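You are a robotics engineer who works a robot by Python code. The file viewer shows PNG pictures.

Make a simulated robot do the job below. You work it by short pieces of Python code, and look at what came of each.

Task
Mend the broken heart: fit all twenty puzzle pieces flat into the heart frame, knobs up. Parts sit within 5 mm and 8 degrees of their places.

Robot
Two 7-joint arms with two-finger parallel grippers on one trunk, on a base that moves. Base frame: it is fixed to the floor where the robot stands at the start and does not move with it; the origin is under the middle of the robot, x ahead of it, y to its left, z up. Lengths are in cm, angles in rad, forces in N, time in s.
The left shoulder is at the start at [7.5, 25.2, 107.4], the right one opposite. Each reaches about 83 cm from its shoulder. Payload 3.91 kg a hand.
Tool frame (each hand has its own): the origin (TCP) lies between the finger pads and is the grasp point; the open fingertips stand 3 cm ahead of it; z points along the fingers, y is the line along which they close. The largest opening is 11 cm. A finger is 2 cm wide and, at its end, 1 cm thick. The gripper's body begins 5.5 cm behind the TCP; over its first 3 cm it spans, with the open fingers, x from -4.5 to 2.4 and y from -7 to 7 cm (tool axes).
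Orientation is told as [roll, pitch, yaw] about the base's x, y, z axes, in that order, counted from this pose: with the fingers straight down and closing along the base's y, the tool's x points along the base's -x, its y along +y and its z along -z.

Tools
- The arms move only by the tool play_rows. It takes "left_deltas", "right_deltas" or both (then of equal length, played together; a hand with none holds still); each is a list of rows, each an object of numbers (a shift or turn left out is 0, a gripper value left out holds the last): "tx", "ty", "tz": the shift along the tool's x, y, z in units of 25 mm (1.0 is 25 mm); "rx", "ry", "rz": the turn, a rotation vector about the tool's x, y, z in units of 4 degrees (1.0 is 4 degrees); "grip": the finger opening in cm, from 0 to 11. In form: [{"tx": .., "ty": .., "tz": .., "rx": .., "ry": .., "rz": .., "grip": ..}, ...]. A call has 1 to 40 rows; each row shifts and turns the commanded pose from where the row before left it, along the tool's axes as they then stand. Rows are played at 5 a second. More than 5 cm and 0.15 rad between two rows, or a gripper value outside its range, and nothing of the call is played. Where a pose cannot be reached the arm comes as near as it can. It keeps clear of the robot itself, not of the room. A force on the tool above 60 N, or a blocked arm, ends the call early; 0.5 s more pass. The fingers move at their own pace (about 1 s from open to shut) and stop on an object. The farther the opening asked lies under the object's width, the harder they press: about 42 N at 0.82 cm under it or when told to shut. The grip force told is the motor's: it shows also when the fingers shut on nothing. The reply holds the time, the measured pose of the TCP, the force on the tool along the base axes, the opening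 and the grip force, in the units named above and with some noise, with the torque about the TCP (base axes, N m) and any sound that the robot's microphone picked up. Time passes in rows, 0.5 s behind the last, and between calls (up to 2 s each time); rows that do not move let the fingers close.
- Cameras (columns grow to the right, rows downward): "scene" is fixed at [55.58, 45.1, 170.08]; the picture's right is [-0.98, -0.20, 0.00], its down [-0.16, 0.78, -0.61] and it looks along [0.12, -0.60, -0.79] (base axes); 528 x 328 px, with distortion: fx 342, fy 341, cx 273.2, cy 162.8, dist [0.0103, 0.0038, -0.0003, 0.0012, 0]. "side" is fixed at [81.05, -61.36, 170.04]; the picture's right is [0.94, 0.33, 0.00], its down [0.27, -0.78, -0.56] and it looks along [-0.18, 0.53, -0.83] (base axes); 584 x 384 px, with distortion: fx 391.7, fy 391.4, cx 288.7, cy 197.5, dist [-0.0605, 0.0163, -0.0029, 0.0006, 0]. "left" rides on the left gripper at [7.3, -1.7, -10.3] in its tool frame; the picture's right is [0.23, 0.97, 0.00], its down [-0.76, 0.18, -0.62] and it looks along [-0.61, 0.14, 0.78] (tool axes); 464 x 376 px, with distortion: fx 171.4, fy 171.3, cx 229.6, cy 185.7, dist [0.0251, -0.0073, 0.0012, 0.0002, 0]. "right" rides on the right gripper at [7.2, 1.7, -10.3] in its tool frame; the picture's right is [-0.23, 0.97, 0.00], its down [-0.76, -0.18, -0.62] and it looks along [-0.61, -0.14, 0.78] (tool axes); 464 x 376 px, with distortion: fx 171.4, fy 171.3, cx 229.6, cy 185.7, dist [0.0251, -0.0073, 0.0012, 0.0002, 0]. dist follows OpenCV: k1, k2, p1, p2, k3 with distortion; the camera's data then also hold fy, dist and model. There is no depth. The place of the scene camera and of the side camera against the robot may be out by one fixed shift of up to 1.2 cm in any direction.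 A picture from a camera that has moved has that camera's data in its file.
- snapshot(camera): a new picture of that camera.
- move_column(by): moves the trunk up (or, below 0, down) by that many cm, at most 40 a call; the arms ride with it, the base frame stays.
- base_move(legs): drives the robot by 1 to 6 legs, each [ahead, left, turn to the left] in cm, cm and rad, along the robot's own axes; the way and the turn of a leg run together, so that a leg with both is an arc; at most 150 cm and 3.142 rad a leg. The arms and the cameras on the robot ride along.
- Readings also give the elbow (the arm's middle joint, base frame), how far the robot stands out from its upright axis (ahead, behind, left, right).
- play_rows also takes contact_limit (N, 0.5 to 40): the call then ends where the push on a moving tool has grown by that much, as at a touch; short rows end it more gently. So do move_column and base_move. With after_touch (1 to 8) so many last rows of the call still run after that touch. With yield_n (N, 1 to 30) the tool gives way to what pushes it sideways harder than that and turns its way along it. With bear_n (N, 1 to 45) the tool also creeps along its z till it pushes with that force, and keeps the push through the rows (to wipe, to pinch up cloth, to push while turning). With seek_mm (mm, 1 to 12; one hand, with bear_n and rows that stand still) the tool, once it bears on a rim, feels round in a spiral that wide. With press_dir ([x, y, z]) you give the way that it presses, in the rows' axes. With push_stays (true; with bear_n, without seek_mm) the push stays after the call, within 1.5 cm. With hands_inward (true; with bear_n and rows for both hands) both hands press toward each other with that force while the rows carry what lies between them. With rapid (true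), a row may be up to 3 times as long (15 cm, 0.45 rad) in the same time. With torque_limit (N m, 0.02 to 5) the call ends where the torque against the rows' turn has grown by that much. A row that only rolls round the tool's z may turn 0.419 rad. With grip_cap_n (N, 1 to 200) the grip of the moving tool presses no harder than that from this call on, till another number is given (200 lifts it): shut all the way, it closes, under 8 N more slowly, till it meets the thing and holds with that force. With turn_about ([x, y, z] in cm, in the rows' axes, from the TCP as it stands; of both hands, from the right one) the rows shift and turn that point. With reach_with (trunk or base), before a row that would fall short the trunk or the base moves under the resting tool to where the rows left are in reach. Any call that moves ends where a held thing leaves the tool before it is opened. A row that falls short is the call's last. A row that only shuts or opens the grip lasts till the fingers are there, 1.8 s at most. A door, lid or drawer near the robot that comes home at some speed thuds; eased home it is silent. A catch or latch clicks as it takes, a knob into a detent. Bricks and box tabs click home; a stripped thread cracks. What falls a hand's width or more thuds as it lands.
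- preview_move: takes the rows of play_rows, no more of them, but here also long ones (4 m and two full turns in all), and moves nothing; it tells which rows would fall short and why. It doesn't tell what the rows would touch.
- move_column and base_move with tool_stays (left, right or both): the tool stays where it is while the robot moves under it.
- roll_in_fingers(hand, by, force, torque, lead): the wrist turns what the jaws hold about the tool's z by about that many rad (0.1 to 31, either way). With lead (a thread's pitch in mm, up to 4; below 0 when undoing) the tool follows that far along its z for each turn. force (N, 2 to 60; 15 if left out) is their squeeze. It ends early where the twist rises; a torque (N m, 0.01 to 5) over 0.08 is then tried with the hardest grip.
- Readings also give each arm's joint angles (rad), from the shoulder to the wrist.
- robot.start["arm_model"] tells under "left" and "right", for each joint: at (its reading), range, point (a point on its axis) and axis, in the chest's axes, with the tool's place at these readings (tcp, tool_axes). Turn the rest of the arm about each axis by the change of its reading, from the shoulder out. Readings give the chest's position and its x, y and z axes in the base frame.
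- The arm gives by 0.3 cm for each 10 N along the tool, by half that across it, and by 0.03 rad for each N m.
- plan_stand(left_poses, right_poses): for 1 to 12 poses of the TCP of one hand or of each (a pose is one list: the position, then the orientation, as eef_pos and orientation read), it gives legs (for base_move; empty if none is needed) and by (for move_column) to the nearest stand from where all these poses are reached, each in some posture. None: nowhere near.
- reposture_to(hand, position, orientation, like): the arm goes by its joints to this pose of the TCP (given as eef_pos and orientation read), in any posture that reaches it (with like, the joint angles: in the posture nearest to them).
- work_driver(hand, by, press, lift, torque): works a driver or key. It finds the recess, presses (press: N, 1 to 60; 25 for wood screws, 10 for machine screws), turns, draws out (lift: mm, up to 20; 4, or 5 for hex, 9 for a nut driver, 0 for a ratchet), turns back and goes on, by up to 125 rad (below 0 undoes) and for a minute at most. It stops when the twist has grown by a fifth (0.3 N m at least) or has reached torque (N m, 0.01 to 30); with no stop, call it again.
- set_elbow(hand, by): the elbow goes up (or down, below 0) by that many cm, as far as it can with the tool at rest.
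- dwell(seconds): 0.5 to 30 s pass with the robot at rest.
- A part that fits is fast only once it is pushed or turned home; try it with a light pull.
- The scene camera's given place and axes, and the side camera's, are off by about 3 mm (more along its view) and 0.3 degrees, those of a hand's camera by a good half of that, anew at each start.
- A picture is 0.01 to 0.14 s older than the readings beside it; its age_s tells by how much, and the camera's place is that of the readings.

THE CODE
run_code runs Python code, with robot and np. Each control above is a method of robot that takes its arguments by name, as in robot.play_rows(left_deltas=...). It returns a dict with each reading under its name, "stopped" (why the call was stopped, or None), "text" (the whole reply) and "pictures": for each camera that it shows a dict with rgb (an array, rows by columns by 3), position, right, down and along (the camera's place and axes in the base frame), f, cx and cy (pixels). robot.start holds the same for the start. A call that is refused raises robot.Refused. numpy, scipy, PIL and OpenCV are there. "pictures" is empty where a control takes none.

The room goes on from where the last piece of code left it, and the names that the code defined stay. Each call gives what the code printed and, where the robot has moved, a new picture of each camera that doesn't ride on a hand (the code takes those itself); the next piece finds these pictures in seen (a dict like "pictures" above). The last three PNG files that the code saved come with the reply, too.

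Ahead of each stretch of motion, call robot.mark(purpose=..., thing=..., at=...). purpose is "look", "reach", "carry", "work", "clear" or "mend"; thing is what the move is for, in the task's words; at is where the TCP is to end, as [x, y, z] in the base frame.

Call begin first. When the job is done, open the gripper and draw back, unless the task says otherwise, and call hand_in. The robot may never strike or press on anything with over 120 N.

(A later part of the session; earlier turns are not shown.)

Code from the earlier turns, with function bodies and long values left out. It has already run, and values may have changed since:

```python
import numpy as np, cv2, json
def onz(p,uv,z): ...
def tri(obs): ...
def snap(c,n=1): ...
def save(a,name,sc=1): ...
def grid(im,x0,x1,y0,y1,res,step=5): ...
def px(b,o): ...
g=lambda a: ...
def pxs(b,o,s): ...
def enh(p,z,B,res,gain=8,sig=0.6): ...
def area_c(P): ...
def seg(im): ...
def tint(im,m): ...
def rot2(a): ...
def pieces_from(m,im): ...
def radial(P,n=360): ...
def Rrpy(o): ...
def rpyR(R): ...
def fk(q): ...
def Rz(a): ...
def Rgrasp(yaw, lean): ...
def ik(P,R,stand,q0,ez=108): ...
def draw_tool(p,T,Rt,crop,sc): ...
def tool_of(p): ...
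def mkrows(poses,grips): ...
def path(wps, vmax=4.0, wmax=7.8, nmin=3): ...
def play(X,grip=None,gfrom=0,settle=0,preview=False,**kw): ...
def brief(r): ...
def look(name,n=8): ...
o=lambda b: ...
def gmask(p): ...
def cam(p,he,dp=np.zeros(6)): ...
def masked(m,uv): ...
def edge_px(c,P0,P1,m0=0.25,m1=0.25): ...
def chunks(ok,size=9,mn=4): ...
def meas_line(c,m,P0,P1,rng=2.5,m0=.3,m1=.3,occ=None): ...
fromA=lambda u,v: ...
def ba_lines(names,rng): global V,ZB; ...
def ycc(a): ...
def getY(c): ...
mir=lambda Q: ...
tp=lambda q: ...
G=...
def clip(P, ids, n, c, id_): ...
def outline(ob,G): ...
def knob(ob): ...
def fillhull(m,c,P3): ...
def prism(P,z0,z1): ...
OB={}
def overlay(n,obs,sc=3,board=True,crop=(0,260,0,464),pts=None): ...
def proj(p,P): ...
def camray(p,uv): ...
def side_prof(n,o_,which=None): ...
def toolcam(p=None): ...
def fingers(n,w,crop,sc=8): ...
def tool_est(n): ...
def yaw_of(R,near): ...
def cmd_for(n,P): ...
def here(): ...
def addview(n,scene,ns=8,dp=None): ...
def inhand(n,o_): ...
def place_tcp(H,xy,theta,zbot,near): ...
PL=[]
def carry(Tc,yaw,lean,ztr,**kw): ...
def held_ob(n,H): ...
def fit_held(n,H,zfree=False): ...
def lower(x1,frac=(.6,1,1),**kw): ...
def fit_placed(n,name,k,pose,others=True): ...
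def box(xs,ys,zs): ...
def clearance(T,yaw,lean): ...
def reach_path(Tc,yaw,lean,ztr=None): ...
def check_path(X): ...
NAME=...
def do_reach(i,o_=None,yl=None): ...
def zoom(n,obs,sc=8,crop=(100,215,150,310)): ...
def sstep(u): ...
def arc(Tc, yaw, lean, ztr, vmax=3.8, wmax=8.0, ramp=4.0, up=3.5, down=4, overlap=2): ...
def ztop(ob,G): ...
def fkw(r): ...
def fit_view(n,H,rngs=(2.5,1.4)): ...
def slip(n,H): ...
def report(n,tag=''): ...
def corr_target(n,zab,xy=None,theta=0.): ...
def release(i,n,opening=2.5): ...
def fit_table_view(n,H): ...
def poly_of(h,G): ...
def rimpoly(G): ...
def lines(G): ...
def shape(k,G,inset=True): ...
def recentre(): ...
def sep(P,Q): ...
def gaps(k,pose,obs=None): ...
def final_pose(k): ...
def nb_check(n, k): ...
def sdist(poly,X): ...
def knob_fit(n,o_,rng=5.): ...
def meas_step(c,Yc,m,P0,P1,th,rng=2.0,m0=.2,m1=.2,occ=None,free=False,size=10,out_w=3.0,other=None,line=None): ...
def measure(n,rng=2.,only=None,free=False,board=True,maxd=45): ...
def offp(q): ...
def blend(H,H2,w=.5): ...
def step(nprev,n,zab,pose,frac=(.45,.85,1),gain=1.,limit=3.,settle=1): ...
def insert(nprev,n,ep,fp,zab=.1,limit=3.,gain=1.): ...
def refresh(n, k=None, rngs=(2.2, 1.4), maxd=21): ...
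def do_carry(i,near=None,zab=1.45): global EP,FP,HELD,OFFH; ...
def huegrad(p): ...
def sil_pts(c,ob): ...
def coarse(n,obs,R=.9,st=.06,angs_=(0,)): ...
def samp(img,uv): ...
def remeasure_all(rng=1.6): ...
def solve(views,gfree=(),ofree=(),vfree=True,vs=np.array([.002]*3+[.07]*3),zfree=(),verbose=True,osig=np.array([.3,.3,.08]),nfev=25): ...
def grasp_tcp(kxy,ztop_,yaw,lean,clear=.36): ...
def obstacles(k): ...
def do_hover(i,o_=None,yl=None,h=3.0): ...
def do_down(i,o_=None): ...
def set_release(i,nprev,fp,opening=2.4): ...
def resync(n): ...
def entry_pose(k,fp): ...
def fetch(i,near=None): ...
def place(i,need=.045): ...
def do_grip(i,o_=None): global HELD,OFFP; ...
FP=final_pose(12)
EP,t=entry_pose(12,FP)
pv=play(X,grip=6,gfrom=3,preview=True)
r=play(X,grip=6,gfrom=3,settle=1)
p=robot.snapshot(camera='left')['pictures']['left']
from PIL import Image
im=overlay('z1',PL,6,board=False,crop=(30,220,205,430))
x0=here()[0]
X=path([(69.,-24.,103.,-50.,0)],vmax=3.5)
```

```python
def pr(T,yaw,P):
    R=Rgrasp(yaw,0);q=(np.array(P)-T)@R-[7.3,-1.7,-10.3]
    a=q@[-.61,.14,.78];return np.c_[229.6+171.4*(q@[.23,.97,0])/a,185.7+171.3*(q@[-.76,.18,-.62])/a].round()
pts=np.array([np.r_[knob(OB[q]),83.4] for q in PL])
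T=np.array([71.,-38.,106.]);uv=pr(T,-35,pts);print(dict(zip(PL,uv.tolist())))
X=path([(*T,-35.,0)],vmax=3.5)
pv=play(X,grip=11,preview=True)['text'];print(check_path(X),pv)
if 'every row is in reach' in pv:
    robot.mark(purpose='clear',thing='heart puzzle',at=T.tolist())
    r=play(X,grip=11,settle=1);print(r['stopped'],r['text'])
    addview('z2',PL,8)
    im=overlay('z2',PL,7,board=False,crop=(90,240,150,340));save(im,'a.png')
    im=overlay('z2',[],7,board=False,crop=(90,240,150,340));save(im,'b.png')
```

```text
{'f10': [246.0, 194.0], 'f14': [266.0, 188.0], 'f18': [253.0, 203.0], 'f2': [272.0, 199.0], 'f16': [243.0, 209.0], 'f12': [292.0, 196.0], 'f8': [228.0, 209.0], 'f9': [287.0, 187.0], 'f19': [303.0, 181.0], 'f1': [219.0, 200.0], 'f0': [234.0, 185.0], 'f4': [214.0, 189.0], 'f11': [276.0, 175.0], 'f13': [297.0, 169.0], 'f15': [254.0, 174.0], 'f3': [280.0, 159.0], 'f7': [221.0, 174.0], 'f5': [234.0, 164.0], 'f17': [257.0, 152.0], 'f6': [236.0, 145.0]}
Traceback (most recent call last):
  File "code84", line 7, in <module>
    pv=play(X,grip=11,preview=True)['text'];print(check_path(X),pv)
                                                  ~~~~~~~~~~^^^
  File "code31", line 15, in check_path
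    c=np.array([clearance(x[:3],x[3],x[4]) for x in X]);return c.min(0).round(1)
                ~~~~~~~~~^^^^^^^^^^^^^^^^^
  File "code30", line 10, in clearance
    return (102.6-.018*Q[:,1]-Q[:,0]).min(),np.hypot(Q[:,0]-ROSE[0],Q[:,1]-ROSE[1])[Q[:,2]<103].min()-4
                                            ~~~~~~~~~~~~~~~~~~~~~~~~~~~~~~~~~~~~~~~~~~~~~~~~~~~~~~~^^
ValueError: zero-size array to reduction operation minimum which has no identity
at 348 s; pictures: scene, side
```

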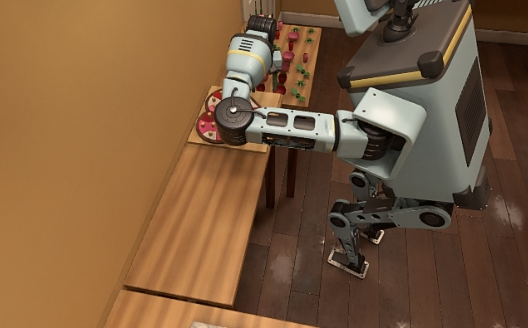

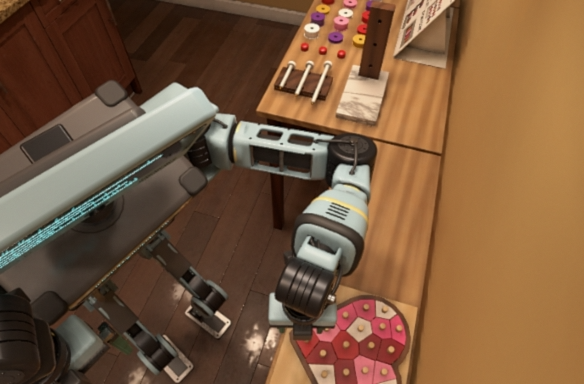

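```python
T=np.array([72.,-38.,106.]);X=path([(*T,-35.,0)],vmax=3.5)
pv=play(X,grip=11,preview=True)['text'];print(pv)
if 'every row is in reach' in pv:
    robot.mark(purpose='clear',thing='heart puzzle',at=T.tolist())
    r=play(X,grip=11,settle=1);print(r['stopped'],r['text'])
    addview('z2',PL,8)
    im=overlay('z2',PL,9,board=False,crop=(115,225,185,330));save(im,'a.png')
    im=overlay('z2',[],9,board=False,crop=(115,225,185,330));save(im,'b.png')
```

```text
every row is in reach
None time_s: 349.8
left_eef_pos: [71.93, -37.9, 105.57]
left_orientation: [-0.001, -0.004, -0.609]
left_contact_force: [-0.1, 0.3, -0.3]
left_moment: [-0.04, 0.01, -0.02]
left_grip_width: 11.0
left_grasp_force: 0.1
left_joint angles: [2.445, 0.593, -1.401, 1.983, 1.963, -1.773, 1.183]
left_elbow: [76.0, -8.26, 117.4]
right_eef_pos: [53.62, -62.5, 114.65]
right_orientation: [0.0, -0.001, -0.34]
right_contact_force: [0.2, -0.8, -0.3]
right_moment: [0.03, 0.01, 0.05]
right_grip_width: 11.01
right_grasp_force: 0.1
right_joint angles: [0.211, 2.442, 1.079, 2.11, -0.62, 1.525, -1.998]
right_elbow: [30.77, -83.67, 132.55]
left joints allow a turn about the tool's z of: [4.189, -1.92]
trunk travel left (down, up): [-33.8, 17.6]
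robot x, y, heading: [28.72, -35.59, -0.345]
stands out: [46.1, 30.9, 48.0, 52.1]
chest position: [34.62, -37.6, 108.56]
chest axes: [[0.8044, -0.2835, -0.5221], [0.3324, 0.9431, 0.0], [0.4924, -0.1736, 0.8529]]
z2 tool [ 71.88 -38.04 105.74] err [-0.119 -0.041 -0.261] rot err deg [-0.14 -0.1   0.11]
at 350 s; pictures: scene, side, a.png, b.png
```

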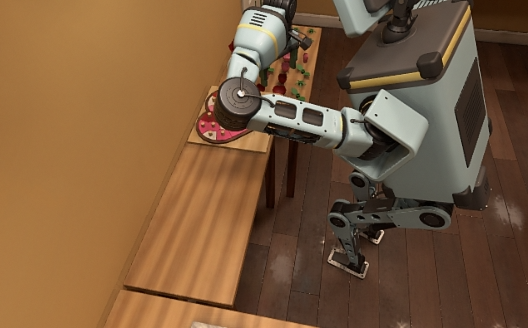

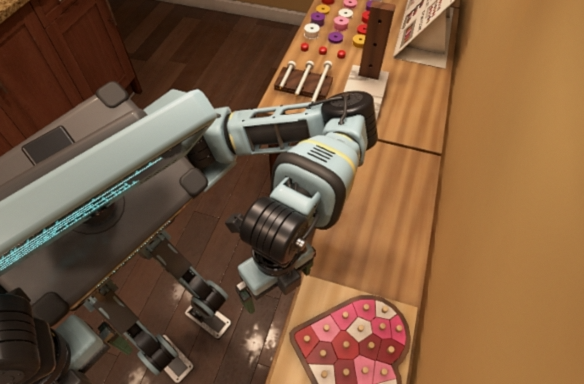

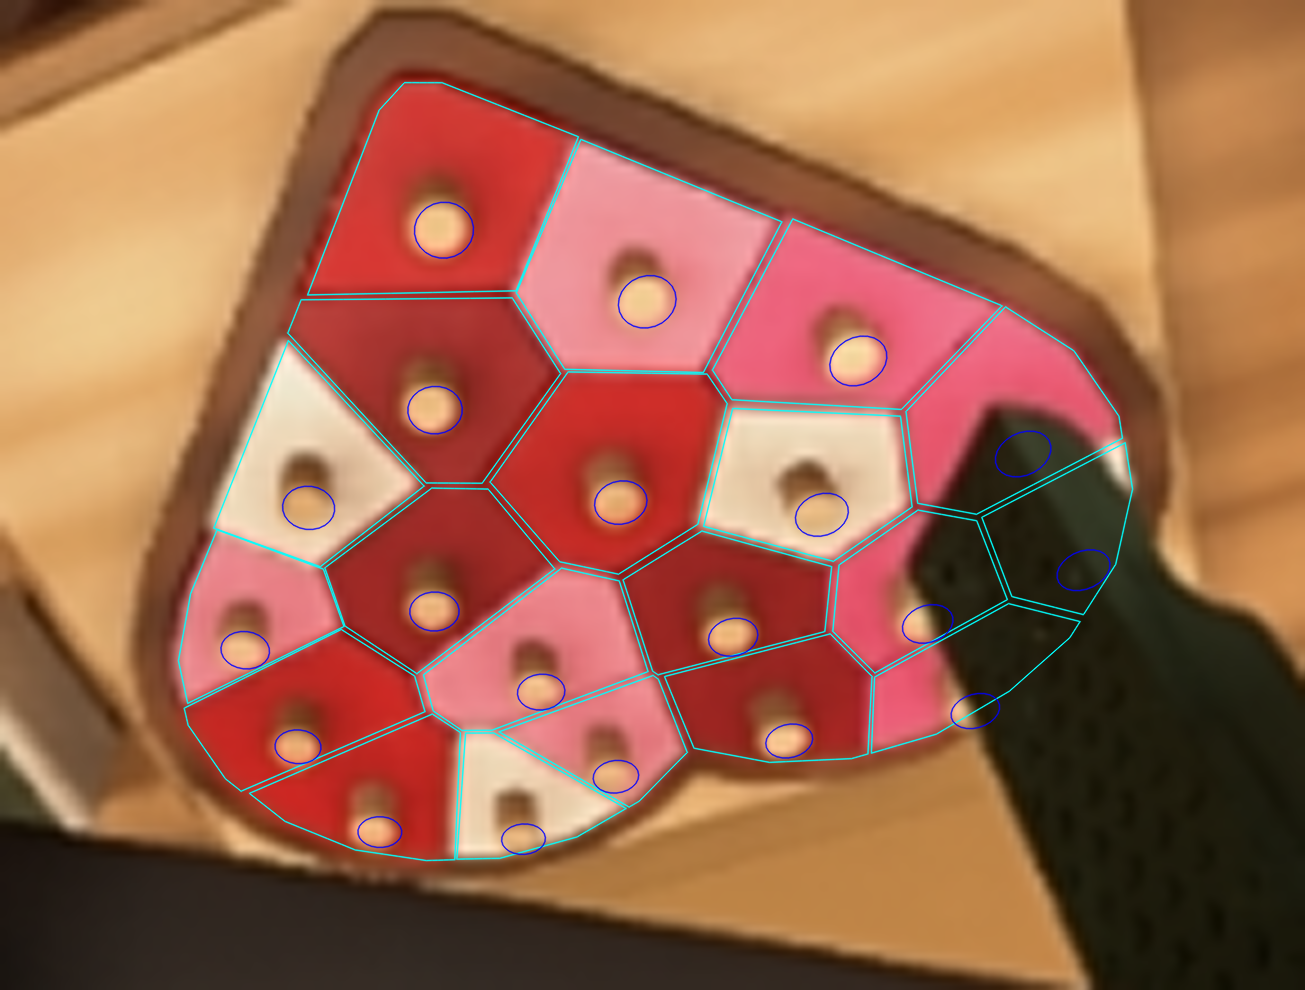

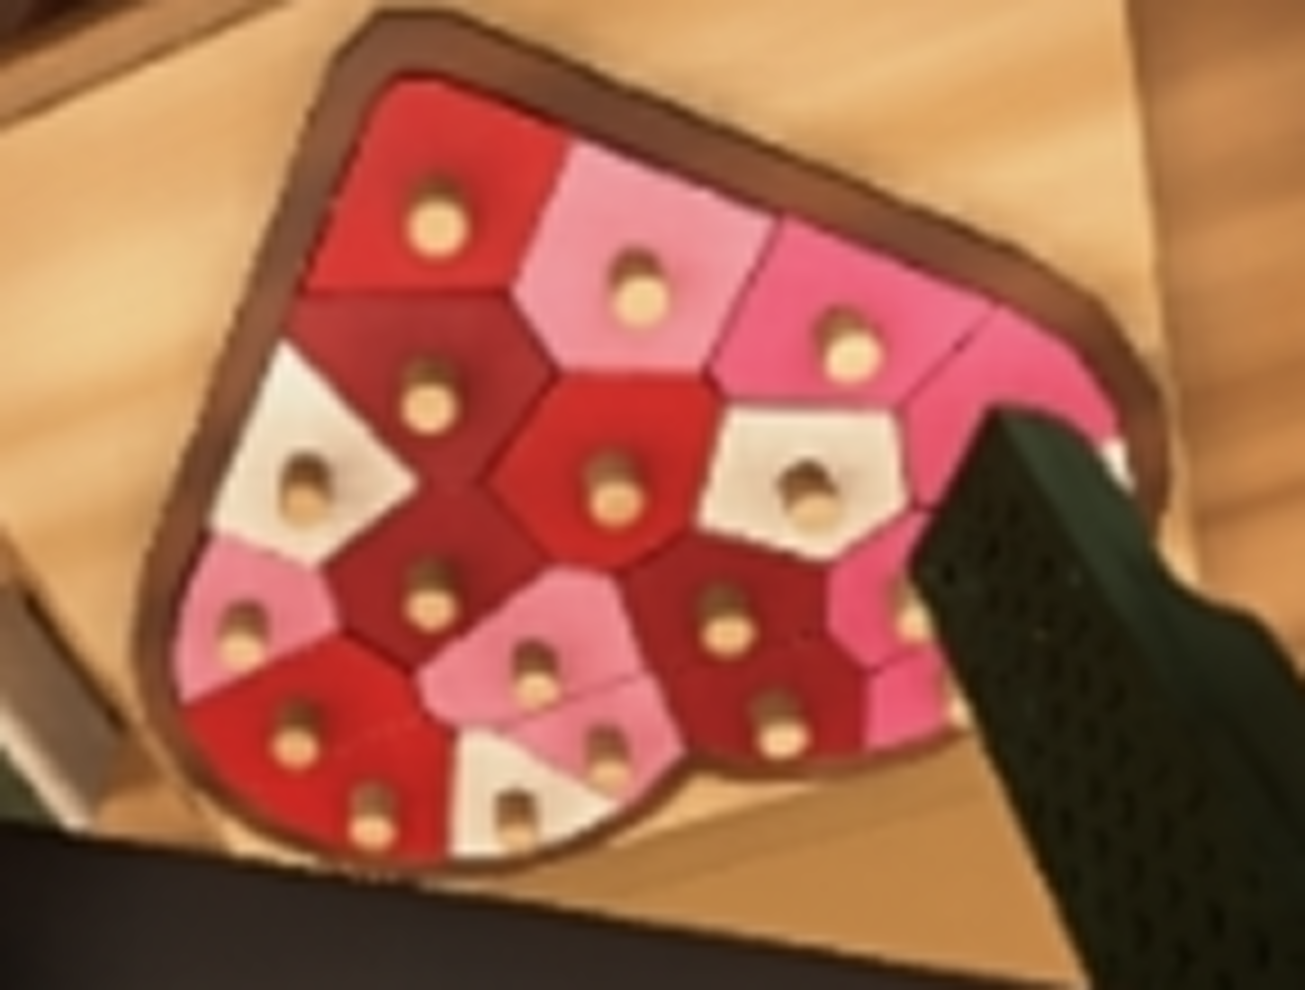

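Request:
hand_in()

```text
Handed in.
```

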